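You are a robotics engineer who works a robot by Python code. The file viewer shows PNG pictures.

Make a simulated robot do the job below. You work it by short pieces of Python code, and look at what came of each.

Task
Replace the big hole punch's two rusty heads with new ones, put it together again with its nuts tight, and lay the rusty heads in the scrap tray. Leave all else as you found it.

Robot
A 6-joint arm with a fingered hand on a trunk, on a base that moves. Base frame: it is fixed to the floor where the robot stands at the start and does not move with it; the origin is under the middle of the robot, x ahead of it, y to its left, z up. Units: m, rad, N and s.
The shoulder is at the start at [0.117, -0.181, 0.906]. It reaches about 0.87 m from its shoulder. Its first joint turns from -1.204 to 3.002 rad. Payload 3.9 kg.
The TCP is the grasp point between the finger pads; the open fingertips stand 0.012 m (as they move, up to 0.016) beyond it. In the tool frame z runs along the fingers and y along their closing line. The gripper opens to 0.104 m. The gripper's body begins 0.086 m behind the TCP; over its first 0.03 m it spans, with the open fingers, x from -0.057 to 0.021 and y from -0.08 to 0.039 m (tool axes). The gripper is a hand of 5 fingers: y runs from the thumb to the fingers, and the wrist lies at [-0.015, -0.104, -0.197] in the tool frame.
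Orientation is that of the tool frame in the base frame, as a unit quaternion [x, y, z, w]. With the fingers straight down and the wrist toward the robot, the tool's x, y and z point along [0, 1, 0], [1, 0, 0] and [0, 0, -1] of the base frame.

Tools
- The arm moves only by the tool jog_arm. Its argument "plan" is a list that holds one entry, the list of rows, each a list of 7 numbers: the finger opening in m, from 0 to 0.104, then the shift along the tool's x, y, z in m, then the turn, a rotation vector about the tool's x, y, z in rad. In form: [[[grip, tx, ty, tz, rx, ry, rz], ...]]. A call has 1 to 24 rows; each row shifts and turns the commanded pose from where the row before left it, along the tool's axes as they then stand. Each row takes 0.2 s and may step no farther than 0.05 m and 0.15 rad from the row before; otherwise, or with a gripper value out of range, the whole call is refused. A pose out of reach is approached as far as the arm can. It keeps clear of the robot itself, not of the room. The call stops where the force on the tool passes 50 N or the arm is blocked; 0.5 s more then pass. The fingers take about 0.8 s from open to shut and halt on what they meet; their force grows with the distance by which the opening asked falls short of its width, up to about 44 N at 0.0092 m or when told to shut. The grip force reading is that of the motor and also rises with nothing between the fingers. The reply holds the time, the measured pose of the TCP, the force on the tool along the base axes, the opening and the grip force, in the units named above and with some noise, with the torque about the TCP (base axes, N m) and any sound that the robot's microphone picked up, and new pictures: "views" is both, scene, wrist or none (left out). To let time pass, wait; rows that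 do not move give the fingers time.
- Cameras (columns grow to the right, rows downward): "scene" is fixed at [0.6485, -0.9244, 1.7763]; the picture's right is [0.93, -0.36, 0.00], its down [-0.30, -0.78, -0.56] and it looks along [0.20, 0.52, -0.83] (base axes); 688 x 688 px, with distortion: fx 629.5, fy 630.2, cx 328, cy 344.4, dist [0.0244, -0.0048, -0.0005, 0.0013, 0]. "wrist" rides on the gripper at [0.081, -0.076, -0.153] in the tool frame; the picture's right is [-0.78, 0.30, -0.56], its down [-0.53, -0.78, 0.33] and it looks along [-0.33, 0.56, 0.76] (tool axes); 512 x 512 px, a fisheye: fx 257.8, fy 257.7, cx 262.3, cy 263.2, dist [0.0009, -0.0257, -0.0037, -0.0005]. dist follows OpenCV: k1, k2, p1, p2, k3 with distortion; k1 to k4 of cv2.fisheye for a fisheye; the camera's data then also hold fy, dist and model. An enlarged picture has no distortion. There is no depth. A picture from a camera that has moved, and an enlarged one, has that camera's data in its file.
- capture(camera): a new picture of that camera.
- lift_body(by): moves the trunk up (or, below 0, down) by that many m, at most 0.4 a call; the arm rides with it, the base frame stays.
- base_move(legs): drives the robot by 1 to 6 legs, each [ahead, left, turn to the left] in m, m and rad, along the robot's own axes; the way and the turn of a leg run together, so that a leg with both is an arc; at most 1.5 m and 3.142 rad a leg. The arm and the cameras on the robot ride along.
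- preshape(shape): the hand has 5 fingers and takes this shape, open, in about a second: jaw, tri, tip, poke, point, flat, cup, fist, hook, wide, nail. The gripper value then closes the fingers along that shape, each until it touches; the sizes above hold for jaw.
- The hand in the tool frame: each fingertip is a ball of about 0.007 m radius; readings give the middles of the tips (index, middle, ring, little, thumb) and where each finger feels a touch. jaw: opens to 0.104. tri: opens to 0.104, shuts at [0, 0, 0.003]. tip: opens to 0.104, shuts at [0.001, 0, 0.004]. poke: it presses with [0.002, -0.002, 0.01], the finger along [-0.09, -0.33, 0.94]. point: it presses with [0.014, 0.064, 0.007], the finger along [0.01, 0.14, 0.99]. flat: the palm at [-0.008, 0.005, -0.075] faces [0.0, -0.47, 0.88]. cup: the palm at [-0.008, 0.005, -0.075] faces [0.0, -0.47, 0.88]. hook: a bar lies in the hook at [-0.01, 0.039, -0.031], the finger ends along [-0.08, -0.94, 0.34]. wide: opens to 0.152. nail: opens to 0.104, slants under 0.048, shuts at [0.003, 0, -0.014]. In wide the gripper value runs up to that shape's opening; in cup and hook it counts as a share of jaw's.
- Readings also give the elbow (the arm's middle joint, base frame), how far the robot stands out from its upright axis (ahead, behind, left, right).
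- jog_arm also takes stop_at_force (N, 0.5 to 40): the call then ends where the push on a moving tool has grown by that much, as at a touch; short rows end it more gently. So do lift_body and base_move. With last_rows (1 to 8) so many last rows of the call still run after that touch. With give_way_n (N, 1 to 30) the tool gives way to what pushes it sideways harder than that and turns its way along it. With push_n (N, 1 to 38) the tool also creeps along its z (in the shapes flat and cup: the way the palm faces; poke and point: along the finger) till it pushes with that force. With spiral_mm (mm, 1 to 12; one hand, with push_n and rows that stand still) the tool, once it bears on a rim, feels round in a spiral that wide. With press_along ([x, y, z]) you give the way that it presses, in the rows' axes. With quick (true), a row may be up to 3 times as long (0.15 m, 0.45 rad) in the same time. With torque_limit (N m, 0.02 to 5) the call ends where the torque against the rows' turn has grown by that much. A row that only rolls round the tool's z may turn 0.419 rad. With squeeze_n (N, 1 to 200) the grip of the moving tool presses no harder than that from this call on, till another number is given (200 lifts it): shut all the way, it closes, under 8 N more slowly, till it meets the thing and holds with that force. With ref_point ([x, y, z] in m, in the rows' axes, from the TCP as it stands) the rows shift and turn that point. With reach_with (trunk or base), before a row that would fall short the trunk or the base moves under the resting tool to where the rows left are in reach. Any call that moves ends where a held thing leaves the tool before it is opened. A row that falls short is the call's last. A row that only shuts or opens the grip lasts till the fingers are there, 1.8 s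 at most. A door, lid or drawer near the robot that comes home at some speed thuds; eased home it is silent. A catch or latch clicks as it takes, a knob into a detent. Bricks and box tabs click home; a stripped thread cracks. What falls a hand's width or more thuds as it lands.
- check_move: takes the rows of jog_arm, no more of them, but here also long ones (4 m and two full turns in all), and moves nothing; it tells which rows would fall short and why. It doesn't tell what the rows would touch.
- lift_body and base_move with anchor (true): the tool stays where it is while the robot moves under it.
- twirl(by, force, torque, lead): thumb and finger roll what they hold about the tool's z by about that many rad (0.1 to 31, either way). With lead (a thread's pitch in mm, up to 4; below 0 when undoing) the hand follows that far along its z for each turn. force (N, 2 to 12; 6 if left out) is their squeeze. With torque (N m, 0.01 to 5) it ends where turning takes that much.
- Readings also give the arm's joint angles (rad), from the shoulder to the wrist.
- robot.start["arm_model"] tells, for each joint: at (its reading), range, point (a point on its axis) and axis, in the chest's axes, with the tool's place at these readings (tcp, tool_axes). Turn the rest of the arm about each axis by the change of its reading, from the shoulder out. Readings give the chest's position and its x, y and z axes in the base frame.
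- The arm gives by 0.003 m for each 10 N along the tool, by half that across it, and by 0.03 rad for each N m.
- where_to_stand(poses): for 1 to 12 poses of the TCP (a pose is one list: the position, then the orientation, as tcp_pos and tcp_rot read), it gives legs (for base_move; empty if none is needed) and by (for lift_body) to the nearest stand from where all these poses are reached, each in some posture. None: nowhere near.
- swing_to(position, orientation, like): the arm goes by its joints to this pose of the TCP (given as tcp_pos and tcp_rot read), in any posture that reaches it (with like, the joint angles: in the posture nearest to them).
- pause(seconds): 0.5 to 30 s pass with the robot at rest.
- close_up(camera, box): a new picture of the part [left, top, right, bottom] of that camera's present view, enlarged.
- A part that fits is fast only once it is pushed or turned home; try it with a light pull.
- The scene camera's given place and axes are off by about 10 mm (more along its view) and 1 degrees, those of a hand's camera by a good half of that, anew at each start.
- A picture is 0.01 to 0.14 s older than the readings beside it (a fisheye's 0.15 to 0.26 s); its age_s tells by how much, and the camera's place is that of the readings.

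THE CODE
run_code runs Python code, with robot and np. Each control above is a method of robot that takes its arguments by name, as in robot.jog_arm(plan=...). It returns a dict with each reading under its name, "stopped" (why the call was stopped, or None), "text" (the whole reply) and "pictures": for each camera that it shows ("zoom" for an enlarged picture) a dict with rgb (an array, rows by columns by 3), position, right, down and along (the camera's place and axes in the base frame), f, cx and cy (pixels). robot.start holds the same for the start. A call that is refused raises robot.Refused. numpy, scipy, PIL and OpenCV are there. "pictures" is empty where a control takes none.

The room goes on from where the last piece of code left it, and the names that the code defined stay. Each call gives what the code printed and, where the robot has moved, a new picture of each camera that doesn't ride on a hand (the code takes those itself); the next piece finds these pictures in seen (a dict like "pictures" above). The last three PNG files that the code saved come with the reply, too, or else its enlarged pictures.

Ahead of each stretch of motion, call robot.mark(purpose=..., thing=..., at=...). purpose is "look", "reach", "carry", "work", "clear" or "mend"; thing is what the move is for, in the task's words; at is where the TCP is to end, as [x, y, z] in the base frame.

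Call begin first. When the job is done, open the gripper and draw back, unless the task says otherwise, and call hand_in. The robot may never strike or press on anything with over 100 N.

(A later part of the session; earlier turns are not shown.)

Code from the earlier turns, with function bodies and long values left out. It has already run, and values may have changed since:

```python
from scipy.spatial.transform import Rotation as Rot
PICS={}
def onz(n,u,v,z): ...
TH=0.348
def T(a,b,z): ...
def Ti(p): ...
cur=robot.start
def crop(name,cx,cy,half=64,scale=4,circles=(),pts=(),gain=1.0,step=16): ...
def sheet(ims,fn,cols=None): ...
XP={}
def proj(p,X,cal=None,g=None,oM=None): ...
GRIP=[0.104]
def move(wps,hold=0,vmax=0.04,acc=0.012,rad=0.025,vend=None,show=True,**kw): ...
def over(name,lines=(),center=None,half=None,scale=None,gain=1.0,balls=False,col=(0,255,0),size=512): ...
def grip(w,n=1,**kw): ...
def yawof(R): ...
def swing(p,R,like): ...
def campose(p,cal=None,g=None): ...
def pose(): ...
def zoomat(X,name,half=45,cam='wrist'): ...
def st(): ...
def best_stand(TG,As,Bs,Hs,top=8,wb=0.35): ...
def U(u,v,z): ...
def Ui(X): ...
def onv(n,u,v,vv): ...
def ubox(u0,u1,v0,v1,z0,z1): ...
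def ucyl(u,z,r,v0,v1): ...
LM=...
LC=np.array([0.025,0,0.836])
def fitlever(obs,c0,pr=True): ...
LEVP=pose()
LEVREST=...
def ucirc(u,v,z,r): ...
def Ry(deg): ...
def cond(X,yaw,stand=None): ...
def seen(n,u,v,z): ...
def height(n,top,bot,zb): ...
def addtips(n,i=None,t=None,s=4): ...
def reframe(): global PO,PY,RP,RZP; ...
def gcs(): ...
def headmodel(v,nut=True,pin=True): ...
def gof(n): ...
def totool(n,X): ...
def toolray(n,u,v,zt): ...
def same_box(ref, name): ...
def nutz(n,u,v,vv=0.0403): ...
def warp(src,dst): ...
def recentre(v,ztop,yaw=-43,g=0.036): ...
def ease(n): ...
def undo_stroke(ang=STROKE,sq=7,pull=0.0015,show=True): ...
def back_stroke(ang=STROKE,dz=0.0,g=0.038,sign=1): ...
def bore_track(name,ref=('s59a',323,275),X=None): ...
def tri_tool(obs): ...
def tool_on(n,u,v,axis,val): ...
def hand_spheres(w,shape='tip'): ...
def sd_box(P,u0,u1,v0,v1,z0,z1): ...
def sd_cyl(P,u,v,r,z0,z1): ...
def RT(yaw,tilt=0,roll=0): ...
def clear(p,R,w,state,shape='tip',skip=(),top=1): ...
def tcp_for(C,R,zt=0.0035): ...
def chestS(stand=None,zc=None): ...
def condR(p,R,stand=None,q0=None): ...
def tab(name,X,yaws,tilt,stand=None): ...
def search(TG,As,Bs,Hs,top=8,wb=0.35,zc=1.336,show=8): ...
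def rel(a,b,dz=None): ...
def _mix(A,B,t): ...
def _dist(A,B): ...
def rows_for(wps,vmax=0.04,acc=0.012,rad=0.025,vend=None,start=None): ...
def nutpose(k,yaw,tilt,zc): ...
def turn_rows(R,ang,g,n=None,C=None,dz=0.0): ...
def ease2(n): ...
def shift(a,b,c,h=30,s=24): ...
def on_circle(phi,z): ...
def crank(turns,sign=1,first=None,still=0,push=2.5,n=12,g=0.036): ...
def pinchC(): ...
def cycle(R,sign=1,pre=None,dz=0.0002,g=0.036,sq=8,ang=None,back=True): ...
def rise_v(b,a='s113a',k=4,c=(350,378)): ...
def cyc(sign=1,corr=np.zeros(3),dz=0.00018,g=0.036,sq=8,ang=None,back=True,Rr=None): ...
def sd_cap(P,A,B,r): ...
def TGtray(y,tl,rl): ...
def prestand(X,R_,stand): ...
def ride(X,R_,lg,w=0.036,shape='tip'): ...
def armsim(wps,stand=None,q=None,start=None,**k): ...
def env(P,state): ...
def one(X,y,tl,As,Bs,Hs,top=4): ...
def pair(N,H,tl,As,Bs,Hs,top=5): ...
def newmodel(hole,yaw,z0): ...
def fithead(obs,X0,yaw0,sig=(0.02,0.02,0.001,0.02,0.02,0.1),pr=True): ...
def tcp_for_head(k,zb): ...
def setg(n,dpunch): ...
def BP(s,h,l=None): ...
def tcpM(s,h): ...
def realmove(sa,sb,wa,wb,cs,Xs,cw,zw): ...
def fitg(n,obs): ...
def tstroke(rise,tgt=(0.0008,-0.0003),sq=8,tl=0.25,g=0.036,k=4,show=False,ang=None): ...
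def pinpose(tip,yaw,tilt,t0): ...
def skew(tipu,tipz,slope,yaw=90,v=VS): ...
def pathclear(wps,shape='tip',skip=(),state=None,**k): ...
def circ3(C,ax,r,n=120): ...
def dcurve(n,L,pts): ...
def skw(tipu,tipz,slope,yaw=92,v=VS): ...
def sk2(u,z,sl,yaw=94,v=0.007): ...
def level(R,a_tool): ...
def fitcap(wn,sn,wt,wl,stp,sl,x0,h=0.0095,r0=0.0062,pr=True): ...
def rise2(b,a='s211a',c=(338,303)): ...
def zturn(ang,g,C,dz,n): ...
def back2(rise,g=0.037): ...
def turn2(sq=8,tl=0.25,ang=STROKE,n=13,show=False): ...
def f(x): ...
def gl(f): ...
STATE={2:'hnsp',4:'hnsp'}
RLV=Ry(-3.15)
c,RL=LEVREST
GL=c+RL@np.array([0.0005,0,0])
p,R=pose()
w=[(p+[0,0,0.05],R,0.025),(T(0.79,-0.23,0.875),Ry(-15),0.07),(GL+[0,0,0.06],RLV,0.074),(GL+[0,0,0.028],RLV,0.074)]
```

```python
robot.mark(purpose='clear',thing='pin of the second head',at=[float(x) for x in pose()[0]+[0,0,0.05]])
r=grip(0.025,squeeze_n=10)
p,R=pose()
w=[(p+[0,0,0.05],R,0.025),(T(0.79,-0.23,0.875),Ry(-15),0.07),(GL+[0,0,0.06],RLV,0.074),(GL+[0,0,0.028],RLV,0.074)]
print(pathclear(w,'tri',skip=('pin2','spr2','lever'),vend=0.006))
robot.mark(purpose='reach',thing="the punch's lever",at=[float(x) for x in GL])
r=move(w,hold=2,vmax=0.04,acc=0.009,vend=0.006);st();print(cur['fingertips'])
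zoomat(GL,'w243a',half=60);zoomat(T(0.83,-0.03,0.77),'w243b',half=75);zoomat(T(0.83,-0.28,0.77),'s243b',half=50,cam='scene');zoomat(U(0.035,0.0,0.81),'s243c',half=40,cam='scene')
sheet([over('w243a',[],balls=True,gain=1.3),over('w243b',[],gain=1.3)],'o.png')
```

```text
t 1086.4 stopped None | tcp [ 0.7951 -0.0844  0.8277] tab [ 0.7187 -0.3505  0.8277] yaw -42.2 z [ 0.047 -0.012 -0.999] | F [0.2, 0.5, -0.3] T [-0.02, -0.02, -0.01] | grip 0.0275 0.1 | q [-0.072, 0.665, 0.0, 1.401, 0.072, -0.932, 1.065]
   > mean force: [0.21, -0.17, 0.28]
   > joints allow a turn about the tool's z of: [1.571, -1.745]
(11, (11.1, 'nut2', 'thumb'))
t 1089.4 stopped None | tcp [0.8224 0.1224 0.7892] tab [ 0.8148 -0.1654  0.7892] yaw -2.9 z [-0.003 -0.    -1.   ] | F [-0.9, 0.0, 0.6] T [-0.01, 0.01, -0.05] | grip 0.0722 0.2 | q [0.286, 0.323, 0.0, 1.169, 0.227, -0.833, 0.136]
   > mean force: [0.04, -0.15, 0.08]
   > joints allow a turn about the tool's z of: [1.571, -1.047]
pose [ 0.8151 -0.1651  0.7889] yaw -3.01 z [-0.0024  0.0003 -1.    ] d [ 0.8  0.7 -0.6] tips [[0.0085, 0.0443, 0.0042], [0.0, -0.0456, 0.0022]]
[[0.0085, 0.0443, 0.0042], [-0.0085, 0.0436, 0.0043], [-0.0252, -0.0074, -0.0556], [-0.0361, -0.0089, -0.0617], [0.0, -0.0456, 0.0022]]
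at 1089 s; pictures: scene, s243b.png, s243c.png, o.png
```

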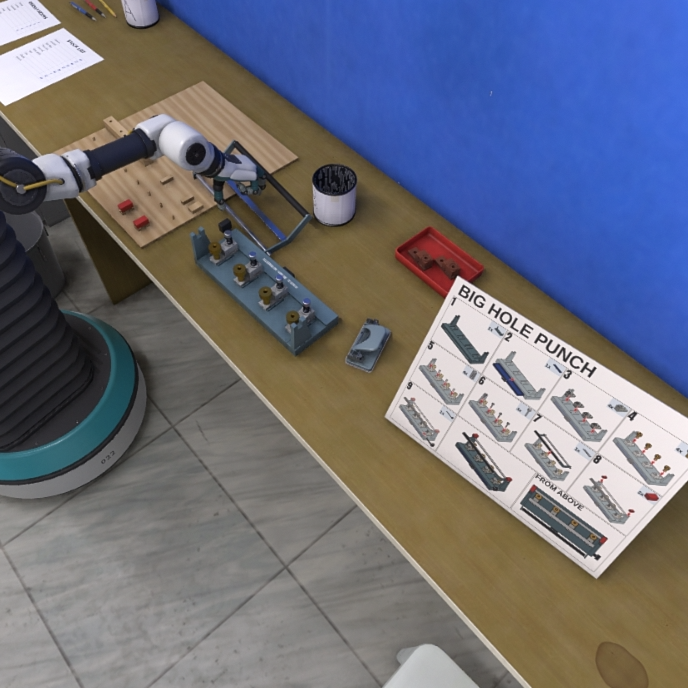

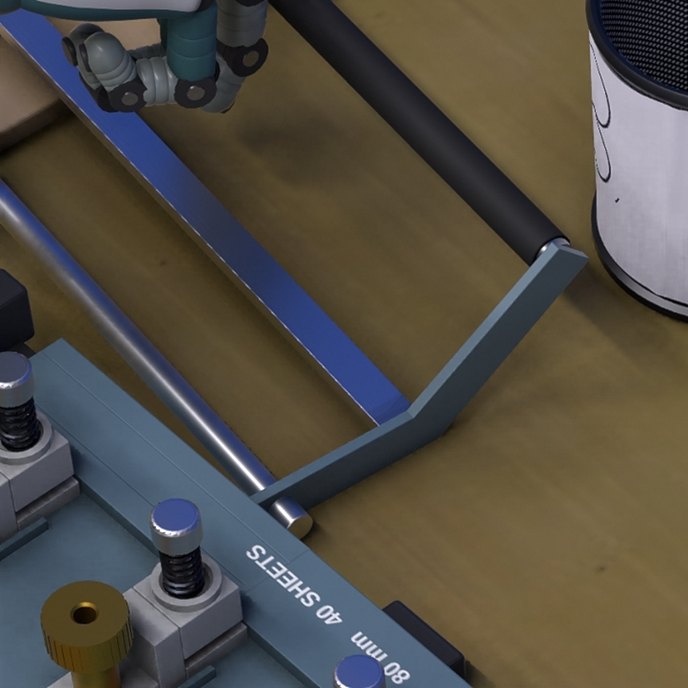

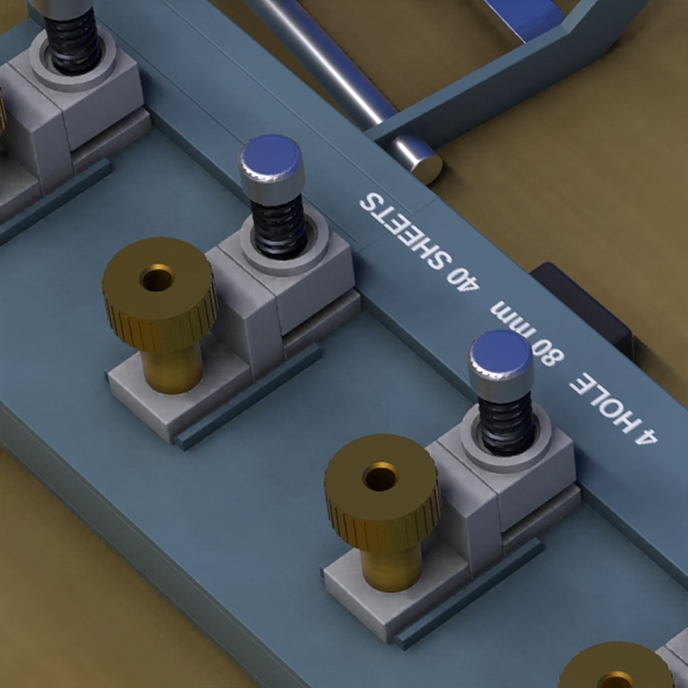

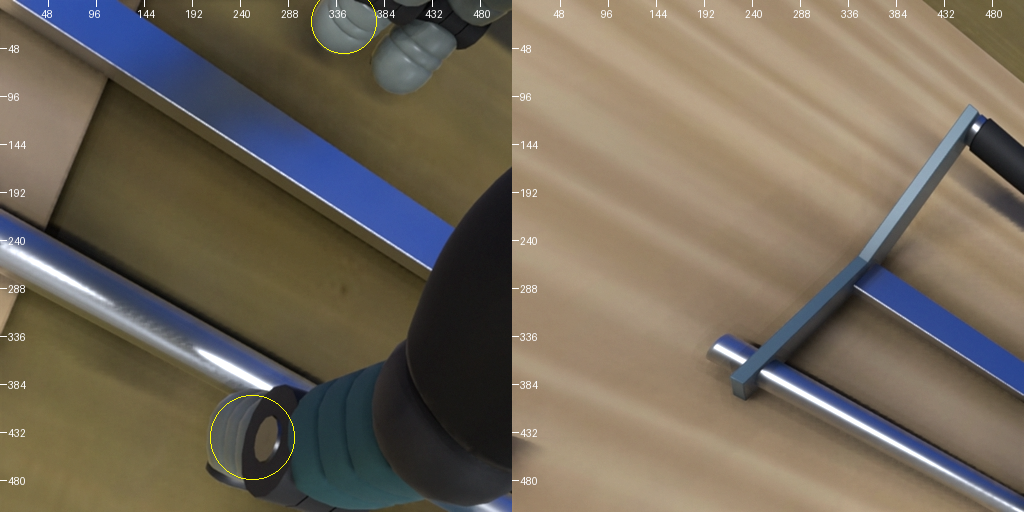

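```python
def levlines(c,RL,zb=0.831,rr=0.005):
    Lp=lambda *a:c+RL@(np.array(a)-LC);L=[]
    for u,z in ((0.042,0.837),(0.055,0.837),(0.042,zb)): L.append(np.array([Lp(u,v,z) for v in np.linspace(-0.141,0.141,12)]))
    t=np.linspace(0,2*np.pi,25)
    for v in (-0.158,-0.1465,0.158,0.1415): L.append(np.array([Lp(rr*np.cos(a),v,0.836+rr*np.sin(a)) for a in t]))
    L.append(np.array([Lp(0,v,0.836) for v in np.linspace(-0.158,0.158,12)]))
    for v in (-0.1465,-0.1415,0.1415,0.1465): L.append(np.array([Lp(-0.010,v,0.830),Lp(-0.010,v,0.8435),Lp(0.052,v,0.842),Lp(0.110,v,0.8785),Lp(0.1199,v,0.8683)]))
    return L
c,RL=LEVREST;L=levlines(c,RL)
sheet([over('w243a',L,gain=1.5,center=(200,200),half=192,scale=2),over('w243b',L,gain=1.5,center=(350,260),half=192,scale=2),over('s243b',L,gain=1.5,center=(420,400),half=192,scale=2)],'o.png',cols=2)
```

```text
at 1089 s; pictures: o.png
```

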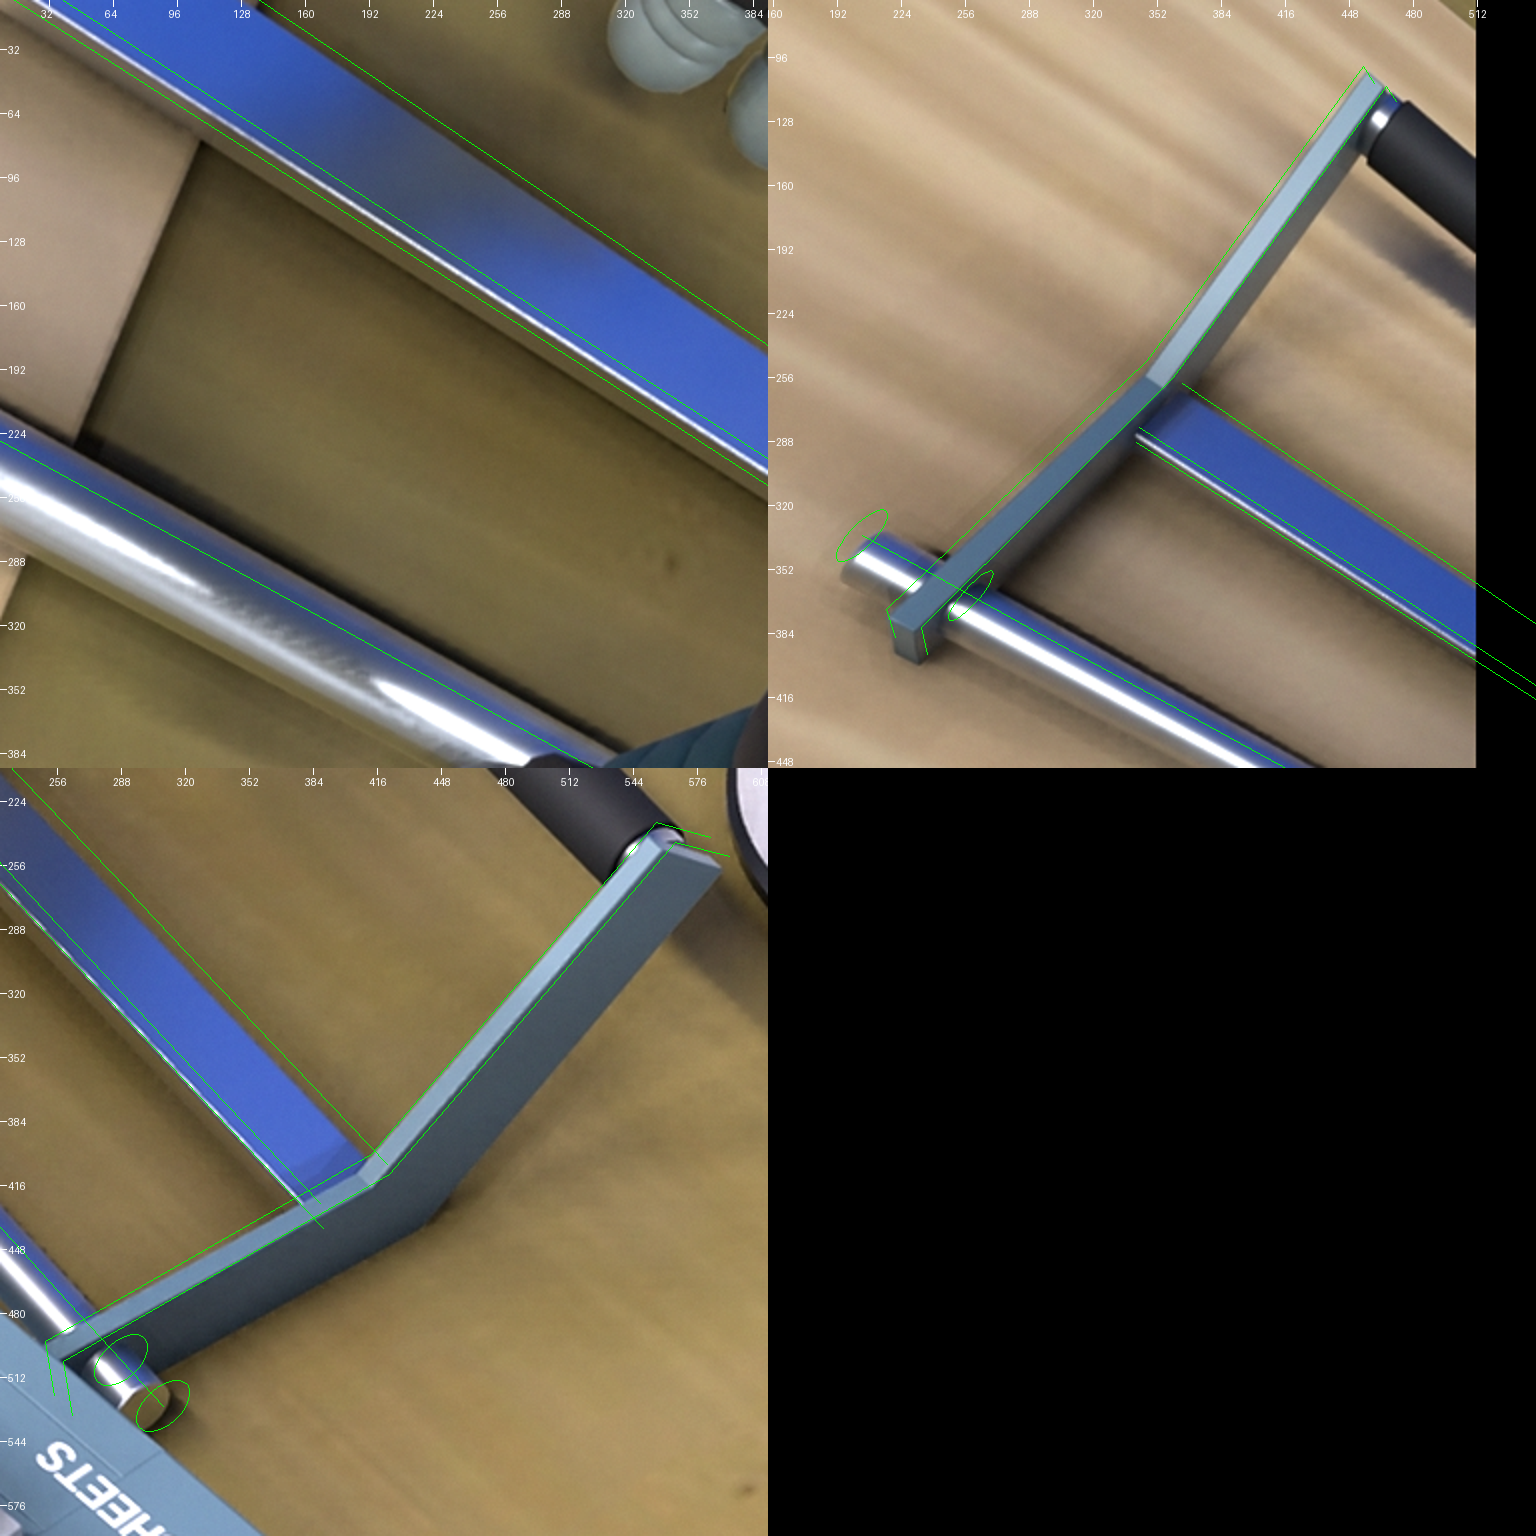

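```python
from scipy.optimize import least_squares
# lever frame: origin at rod centre, x toward the handle, y left, z up
def levpts(s):
    W,t,E,ur,hr,ue,he,ub,uh,zh,uf,zf,u0,zt=s
    D={}
    for S,k in ((1,'L'),(-1,'R')):
        D['rod'+k]=(0,S*E,0)
        for nm,y in (('o',W),('i',W-t)):
            D['rt'+k+nm]=(ur,S*y,hr);D['rb'+k+nm]=(ur,S*y,-hr);D['et'+k+nm]=(ue,S*y,he);D['eb'+k+nm]=(ub,S*y,-hr);D['hn'+k+nm]=(uh,S*y,zh);D['hf'+k+nm]=(uf,S*y,zf)
        D['bar'+k]=(u0,S*(W-t),zt)
    return {k:np.array(v) for k,v in D.items()}
S0=np.array([0.1465,0.005,0.158,-0.010,0.007,0.052,0.007,0.058,0.110,0.0425,0.1199,0.0323,0.042,0.001])
OB=[('s243b',301,527,'rodR'),('s243b',415,417,'etRo'),('s243b',406.5,411,'etRi'),('s243b',442,437,'ebRo'),('s243b',561.5,248,'hnRo'),('s243b',554,242,'hnRi'),('s243b',588.5,258,'hfRo'),
('w243b',205,346,'rodL'),('w243b',219.5,376,'rtLo'),('w243b',230.5,383,'rtLi'),('w243b',234,400.5,'rbLi'),('w243b',222,394,'rbLo'),('w243b',347,256.5,'etLo'),('w243b',356,262,'etLi'),('w243b',457,103.5,'hnLo'),('w243b',467,112,'hnLi'),('w243b',341.5,285,'barL')]
zoomat(T(0.85,-0.02,0.78),'s243d',half=40,cam='scene')
sheet([crop('s243d',344,344,344,1,gain=1.3,step=32),crop('s241a',250,140,128,3,gain=1.3,step=32)],'o.png')
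```

```text
at 1089 s; pictures: s243d.png, o.png
```

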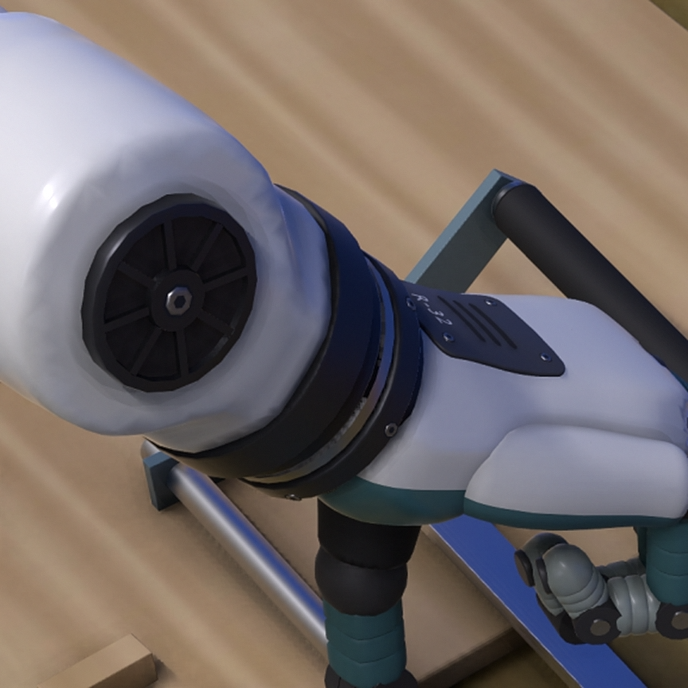

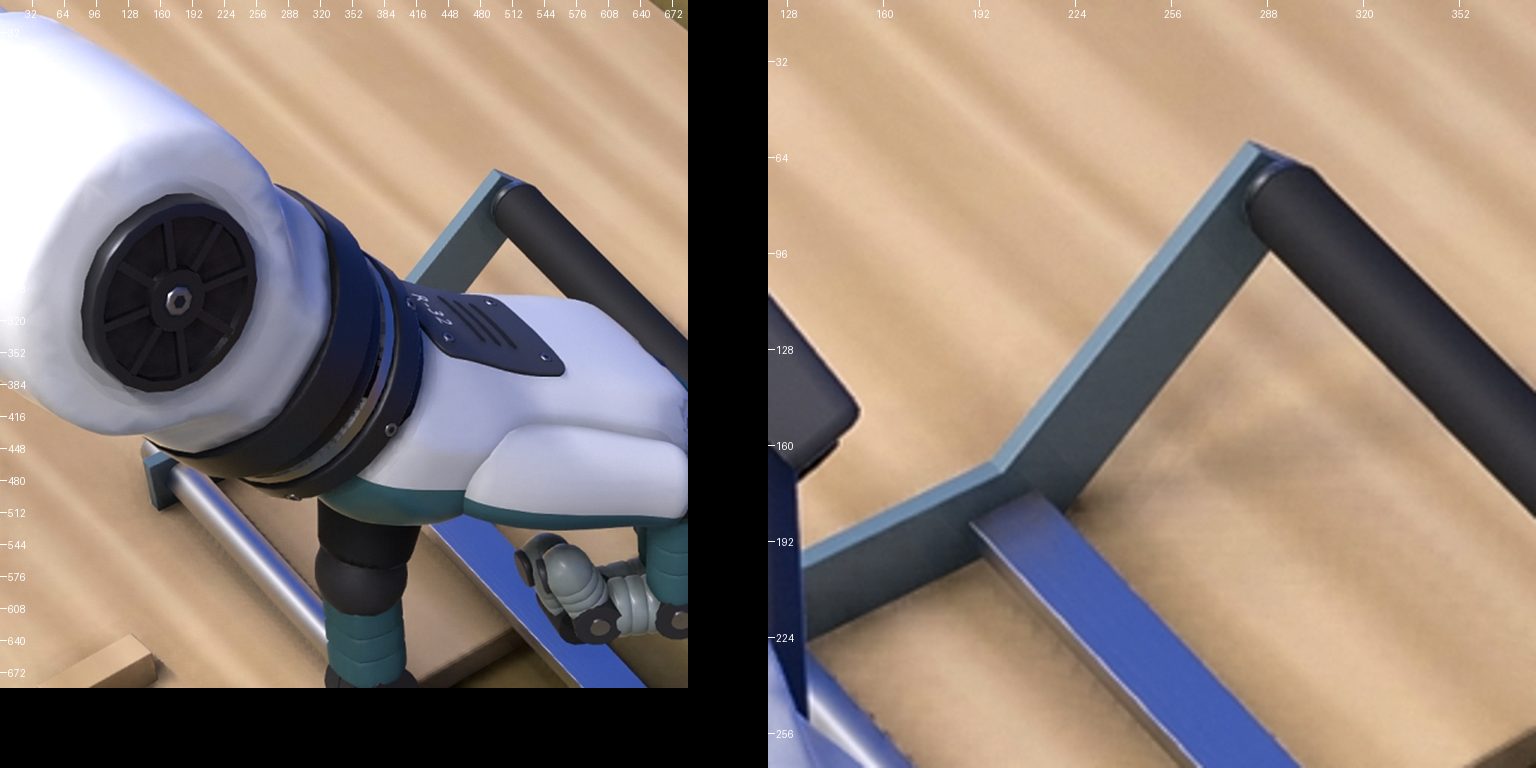

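```python
OB+=[('s243d',495,169.5,'hnLo'),('s243d',504,176,'hnLi'),('s243d',144,460,'rtLo'),('s243d',152.5,467,'rtLi'),('s243d',160,511,'rbLi'),('s241a',196.5,164.5,'etLo'),('s241a',201.5,169,'etLi'),('s241a',282,58.3,'hnLo'),('s241a',189.5,186,'barL')]
RTAB=Rot.from_euler('z',TH).as_matrix()
def f(x):
    D=levpts(x[6:20]);R_=RTAB@Rot.from_rotvec(x[3:6]).as_matrix();setg('w243b',x[20:23])
    e=[proj(n,x[:3]+R_@D[k])[0]-[u,v] for n,u,v,k in OB]
    return np.r_[np.concatenate(e),(x[6:20]-S0)/0.002,x[20:23]/0.001,((x[:3]+R_@D['ebRo'])[2]-0.7505)/0.0003,((x[:3]+R_@D['rbLi'])[2]-0.7585)/0.0007]
s=least_squares(f,np.r_[T(0.79,-0.165,0.76),0.035,0,-0.055,S0,0,0,0],x_scale=1e-3);f(s.x);x=s.x
print(Ti(x[:3]).round(4),np.degrees(x[3:6]).round(2),(x[6:20]*1000).round(1),(x[20:]*1000).round(1));print(s.fun.round(1))
LS=x[6:20].copy();LD=levpts(LS);O_=x[:3];R_=RTAB@Rot.from_rotvec(x[3:6]).as_matrix();LEV2=(O_.copy(),R_.copy())
for k in ('rbLi','ebLi','rbRo','ebRo','barL','barR'): print(k,Ti(O_+R_@LD[k]).round(4))
def levl(O_,R_,zb=-0.006,rr=0.005,u1=0.055):
    Lp=lambda a:O_+R_@np.array(a);L=[];W,t,E=LS[:3];u0,zt=LS[12:14];tt=np.linspace(0,2*np.pi,25)
    for u,z in ((u0,zt),(u1,zt),(u0,zb)): L.append(np.array([Lp((u,v,z)) for v in np.linspace(-W+t,W-t,12)]))
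    for v in (-E,-W,E,W-t): L.append(np.array([Lp((rr*np.cos(a),v,rr*np.sin(a))) for a in tt]))
    L.append(np.array([Lp((0,v,0)) for v in np.linspace(-E,E,12)]))
    for k in 'LR':
        for nm in 'oi': L.append(np.array([Lp(LD[a+k+nm]) for a in ('rb','rt','et','hn','hf','eb','rb')]))
    return L
setg('w243a',x[20:23]);L=levl(O_,R_)
sheet([over('w243a',L,gain=1.5,center=(200,200),half=192,scale=2),over('w243b',L,gain=1.5,center=(350,260),half=192,scale=2),over('s243b',L,gain=1.5,center=(420,400),half=192,scale=2),over('s241a',L,gain=1.3,center=(250,140),half=128,scale=3)],'o.png',cols=2)
```

```text
[ 0.7859 -0.1669  0.7625] [ 1.68 -0.24 -3.21] [146.8   3.7 157.3  -8.6   7.9  50.9   7.3  60.4 108.5  46.3 119.   35.4  43.3   0.5] [ 0.  -0.  -1.3]
[-0.1  1.5 -0.4  0.3  1.3 -0.9 -0.8 -1.1 -0.4  0.5  0.1 -0.6  0.3  0.3  0.9 -0.3 -1.2  0.3  1.1  0.3  0.4 -0.   0.2  0.2 -0.8 -0.8  0.   0.2  0.5  0.7 -0.7
 -0.2 -0.7 -0.2  0.8 -0.7 -0.8  0.3  0.1 -0.7 -1.3  0.1  1.   0.   0.2  0.9 -1.   0.5  1.   0.5  0.3 -0.1  0.2 -0.7 -0.4  0.7  0.4 -0.6  0.2  1.2 -0.7  1.9
 -0.4  1.5  0.7 -0.3  0.  -0.  -1.3  0.1  0.4]
rbLi [ 0.7854 -0.0234  0.7588]
ebLi [ 0.8543 -0.0273  0.759 ]
rbRo [ 0.7692 -0.3128  0.7503]
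ebRo [ 0.838  -0.3166  0.7505]
barL [ 0.8372 -0.0266  0.7673]
barR [ 0.8212 -0.3122  0.7589]
at 1089 s; pictures: o.png
```

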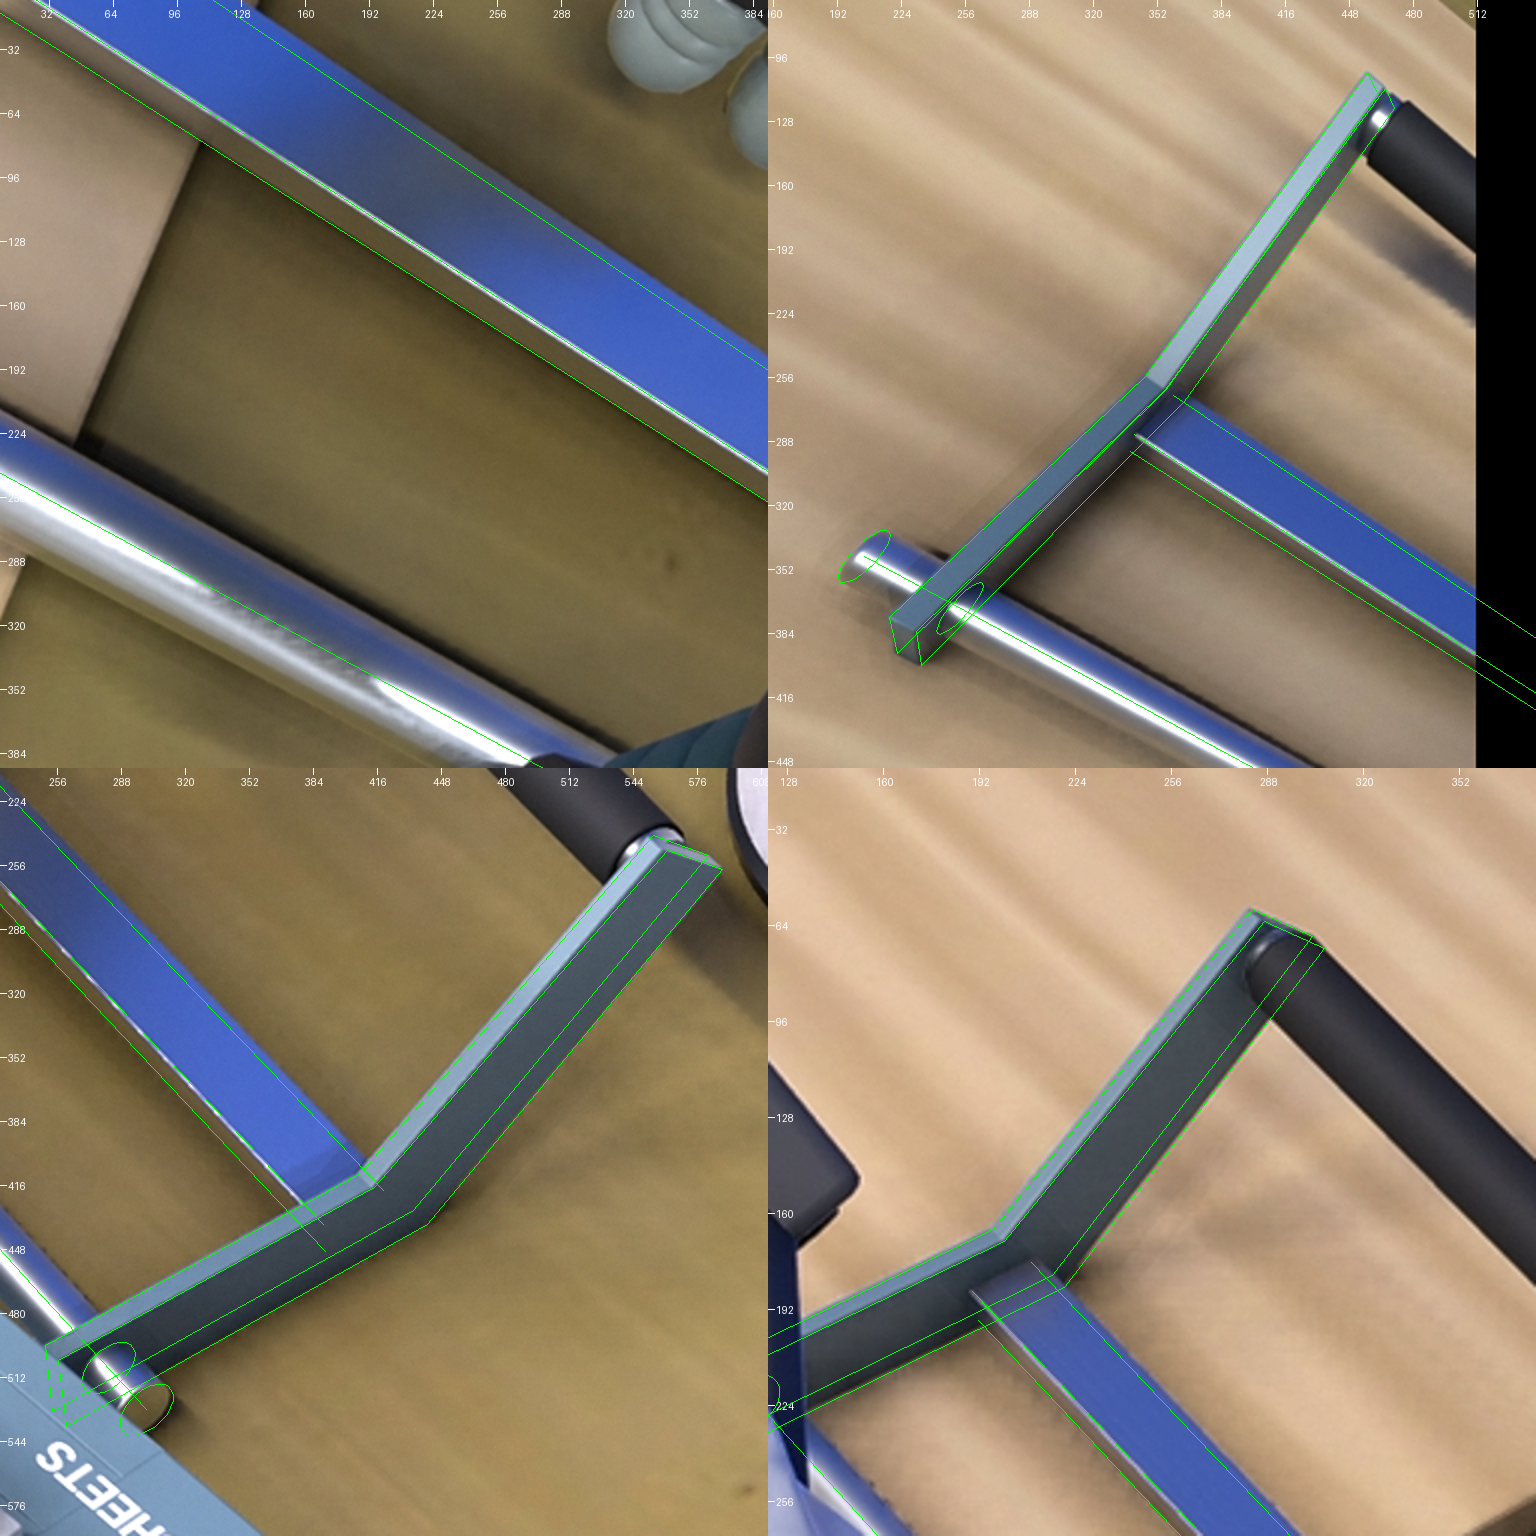

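```python
GL=O_+R_@np.array([0.0262,0,0]);GL[2]=0.7608;RLV=Ry(-3.2);print(Ti(GL))
r=move([(GL+[0,0,0.014],RLV,0.076),(GL,RLV,0.076)],hold=3,vmax=0.006,acc=0.003,vend=0.0015,stop_at_force=3.5);st();print(cur['fingertips'],cur['touch'])
zoomat(GL,'w244a',half=70);zoomat(GL,'s244a',half=30,cam='scene')
setg('w244a',[0,0,-0.001]);sheet([over('w244a',levl(O_,R_,u1=0.057),balls=True,gain=1.5),over('s244a',levl(O_,R_,u1=0.057),balls=True,gain=1.3,half=344,center=(344,344),scale=1)],'o.png')
```

```text
[ 0.8121 -0.1684  0.7608]
t 1091.7 stopped None | tcp [0.8217 0.119  0.7615] tab [ 0.813  -0.1683  0.7615] yaw -2.9 z [ 0.  0. -1.] | F [0.1, 0.0, 1.9] T [0.01, -0.05, -0.04] | grip 0.0739 0.1 | q [0.305, 0.309, 0.0, 1.054, 0.232, -0.737, 0.106]
   > mean force: [-0.45, -0.61, 1.62]
   > touch: [-, [-0.0119, 0.0449, 0.0119], -, -, -]
   > joints allow a turn about the tool's z of: [1.396, -0.873]
pose [ 0.8128 -0.1681  0.7617] yaw -2.99 z [ 0.001  -0.0004 -1.    ] d [ 0.3 -0.   1. ] tips [[0.0085, 0.0443, 0.0042], [-0.0012, -0.0454, 0.0033]]
[[0.0085, 0.0443, 0.0042], [-0.0096, 0.0443, 0.0044], [-0.0252, -0.0074, -0.0556], [-0.0361, -0.0089, -0.0617], [-0.0012, -0.0454, 0.0033]] [None, [-0.0119, 0.0449, 0.0119], None, None, None]
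at 1092 s; pictures: scene, w244a.png, s244a.png, o.png
```

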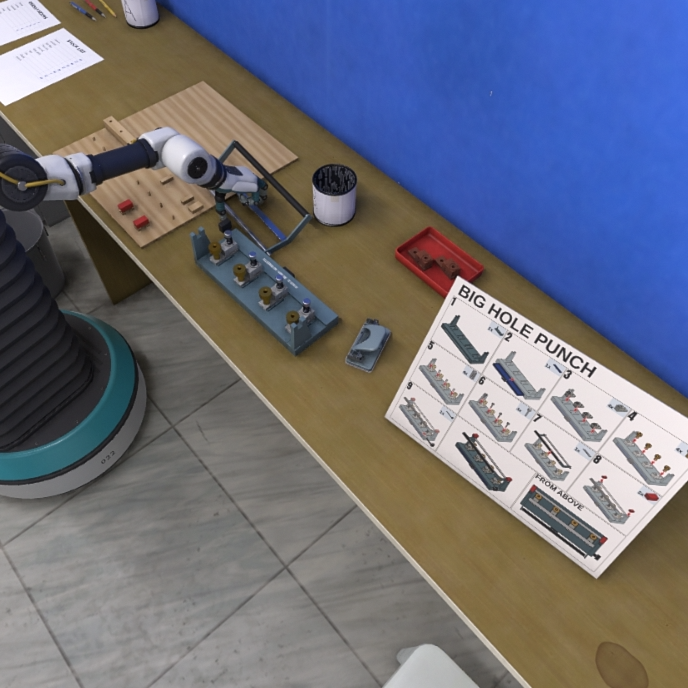

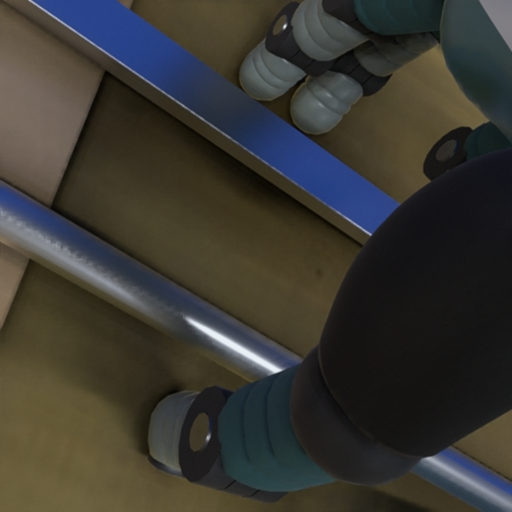

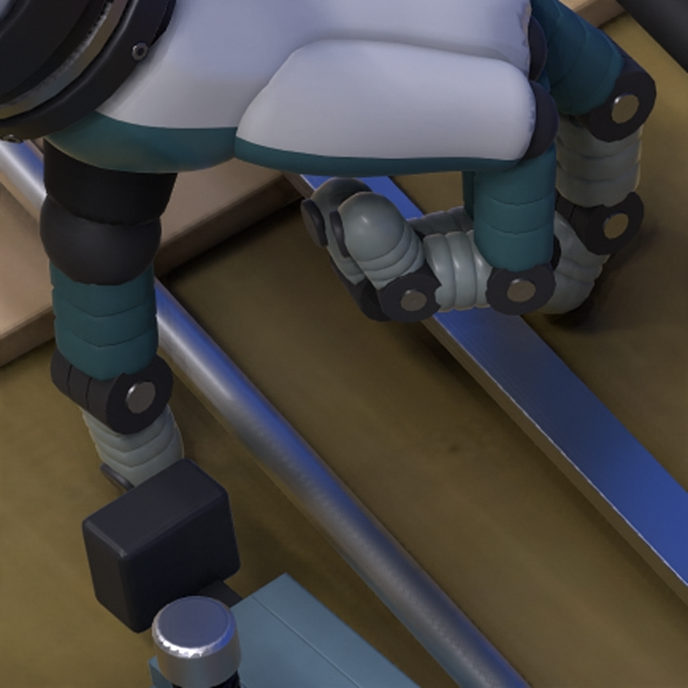

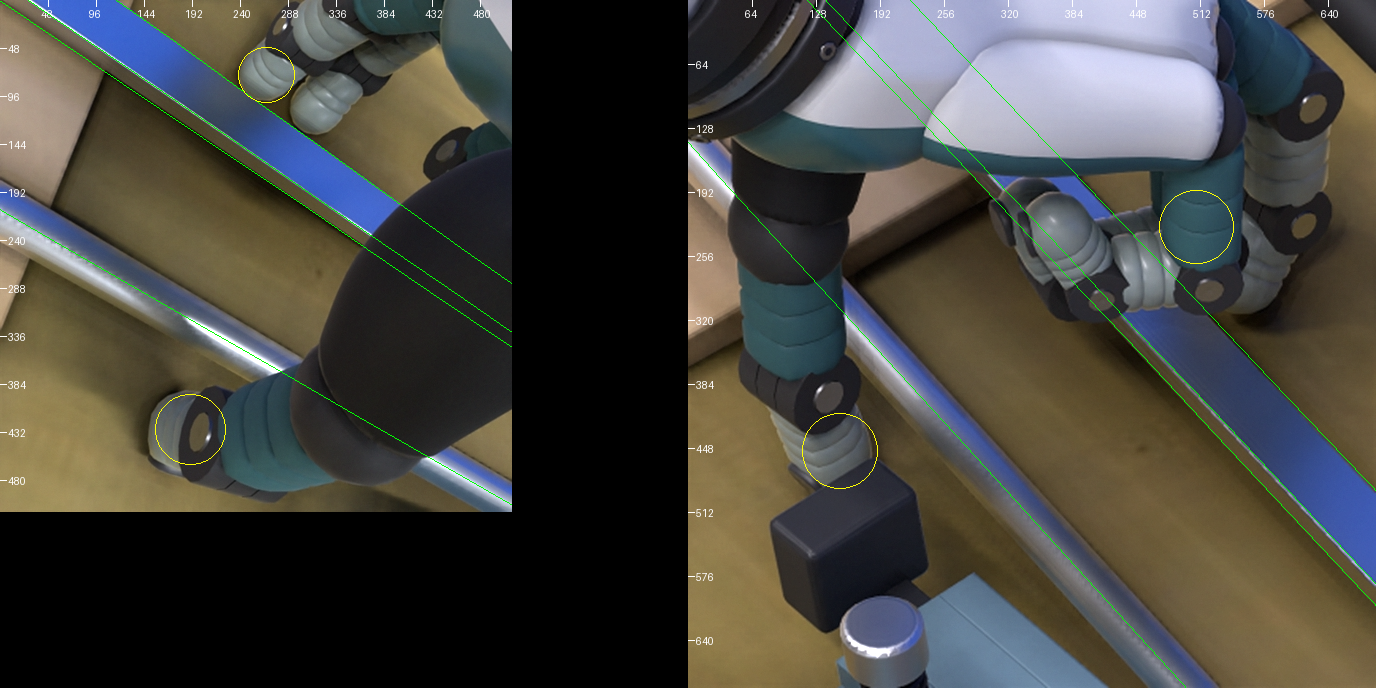

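```python
r=grip(0.0,squeeze_n=28);st();print(cur['fingertips'],cur['touch'])
zoomat(GL,'w245a',half=70);zoomat(GL,'s245a',half=30,cam='scene')
setg('w245a',[0,0,-0.001]);sheet([over('w245a',levl(O_,R_,u1=0.057),balls=True,gain=1.5),over('s245a',levl(O_,R_,u1=0.057),balls=True,gain=1.3,half=344,center=(344,344),scale=1)],'o.png')
```

```text
t 1093.4 stopped None | tcp [0.822  0.1178 0.7609] tab [ 0.8129 -0.1696  0.7609] yaw -3.1 z [ 0.003  0.    -1.   ] | F [2.4, -0.4, -0.2] T [0.09, -0.3, -0.08] | grip 0.0287 27.4 | q [0.305, 0.307, 0.0, 1.051, 0.232, -0.728, 0.106]
   > mean force: [0.47, -0.11, 1.28]
   > touch: [[0.0091, 0.0241, -0.0129], [-0.0093, 0.0187, -0.008], -, -, [0.0007, -0.0234, -0.0501]]
   > joints allow a turn about the tool's z of: [1.396, -0.873]
pose [ 0.8134 -0.169   0.7607] yaw -3.14 z [ 0.0045  0.0018 -1.    ] d [ 1.2  1.6 -0.6] tips [[0.0079, 0.018, 0.0017], [0.0032, 0.0007, -0.0059]]
[[0.0079, 0.018, 0.0017], [-0.0082, 0.0152, -0.0005], [-0.0255, -0.0068, -0.0619], [-0.0361, -0.0076, -0.0672], [0.0032, 0.0007, -0.0059]] [[0.0091, 0.0241, -0.0129], [-0.0093, 0.0187, -0.008], None, None, [0.0007, -0.0234, -0.0501]]
at 1093 s; pictures: scene, w245a.png, s245a.png, o.png
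```

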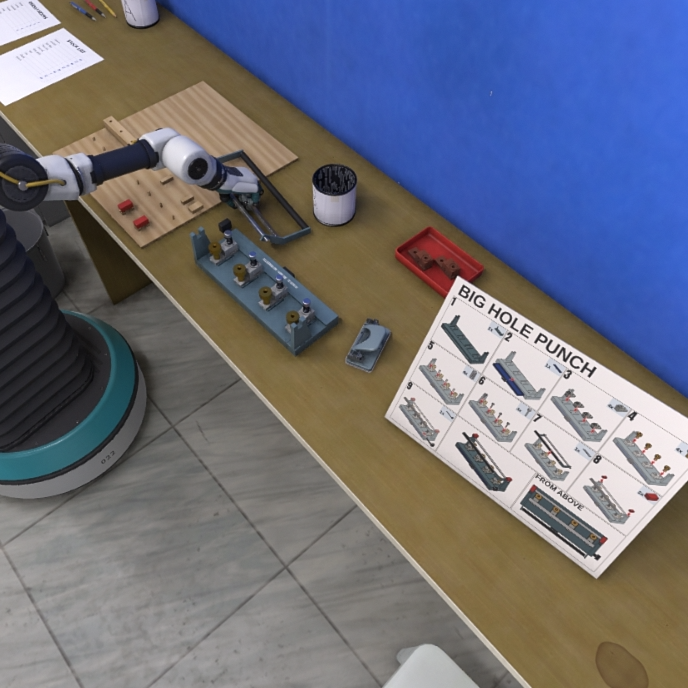

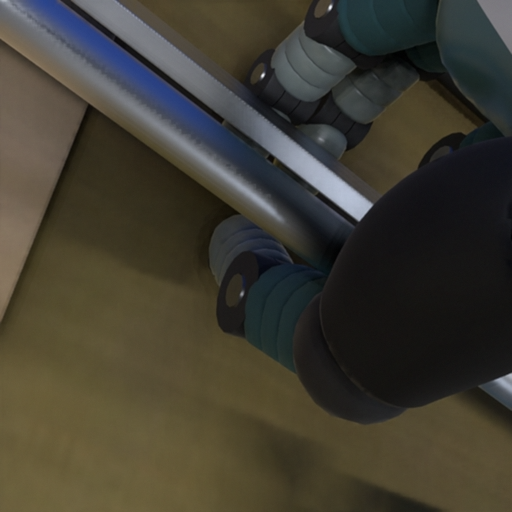

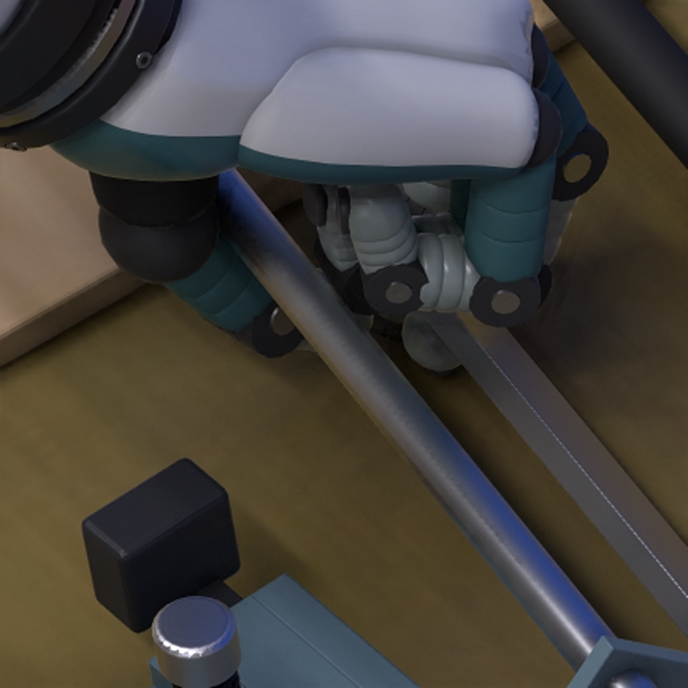

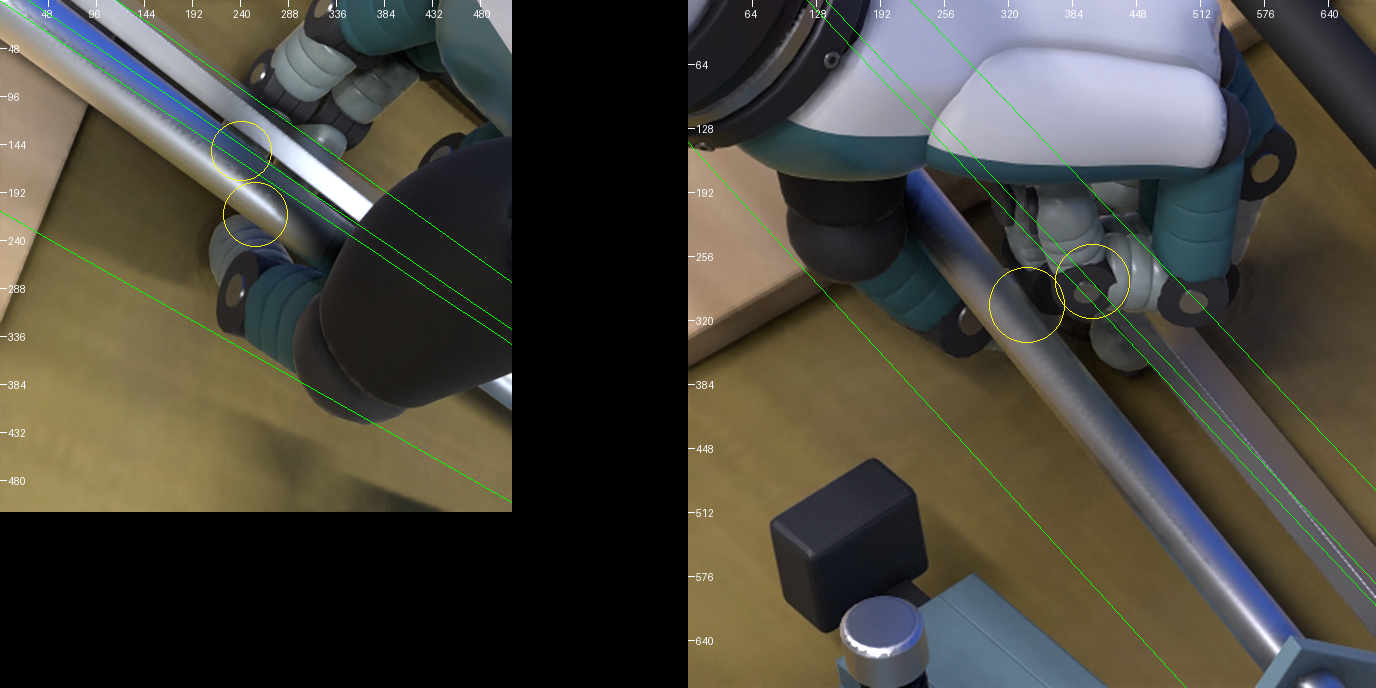

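```python
zoomat(T(0.85,-0.29,0.78),'s245b',half=45,cam='scene');zoomat(T(0.85,-0.03,0.78),'w245b',half=75);zoomat(T(0.88,-0.04,0.77),'s245c',half=45,cam='scene')
sheet([crop('s245b',344,344,344,1,gain=1.3,step=32),crop('w245b',256,256,256,1,gain=1.3,step=32)],'o.png')
```

```text
at 1093 s; pictures: w245b.png, s245c.png, o.png
```

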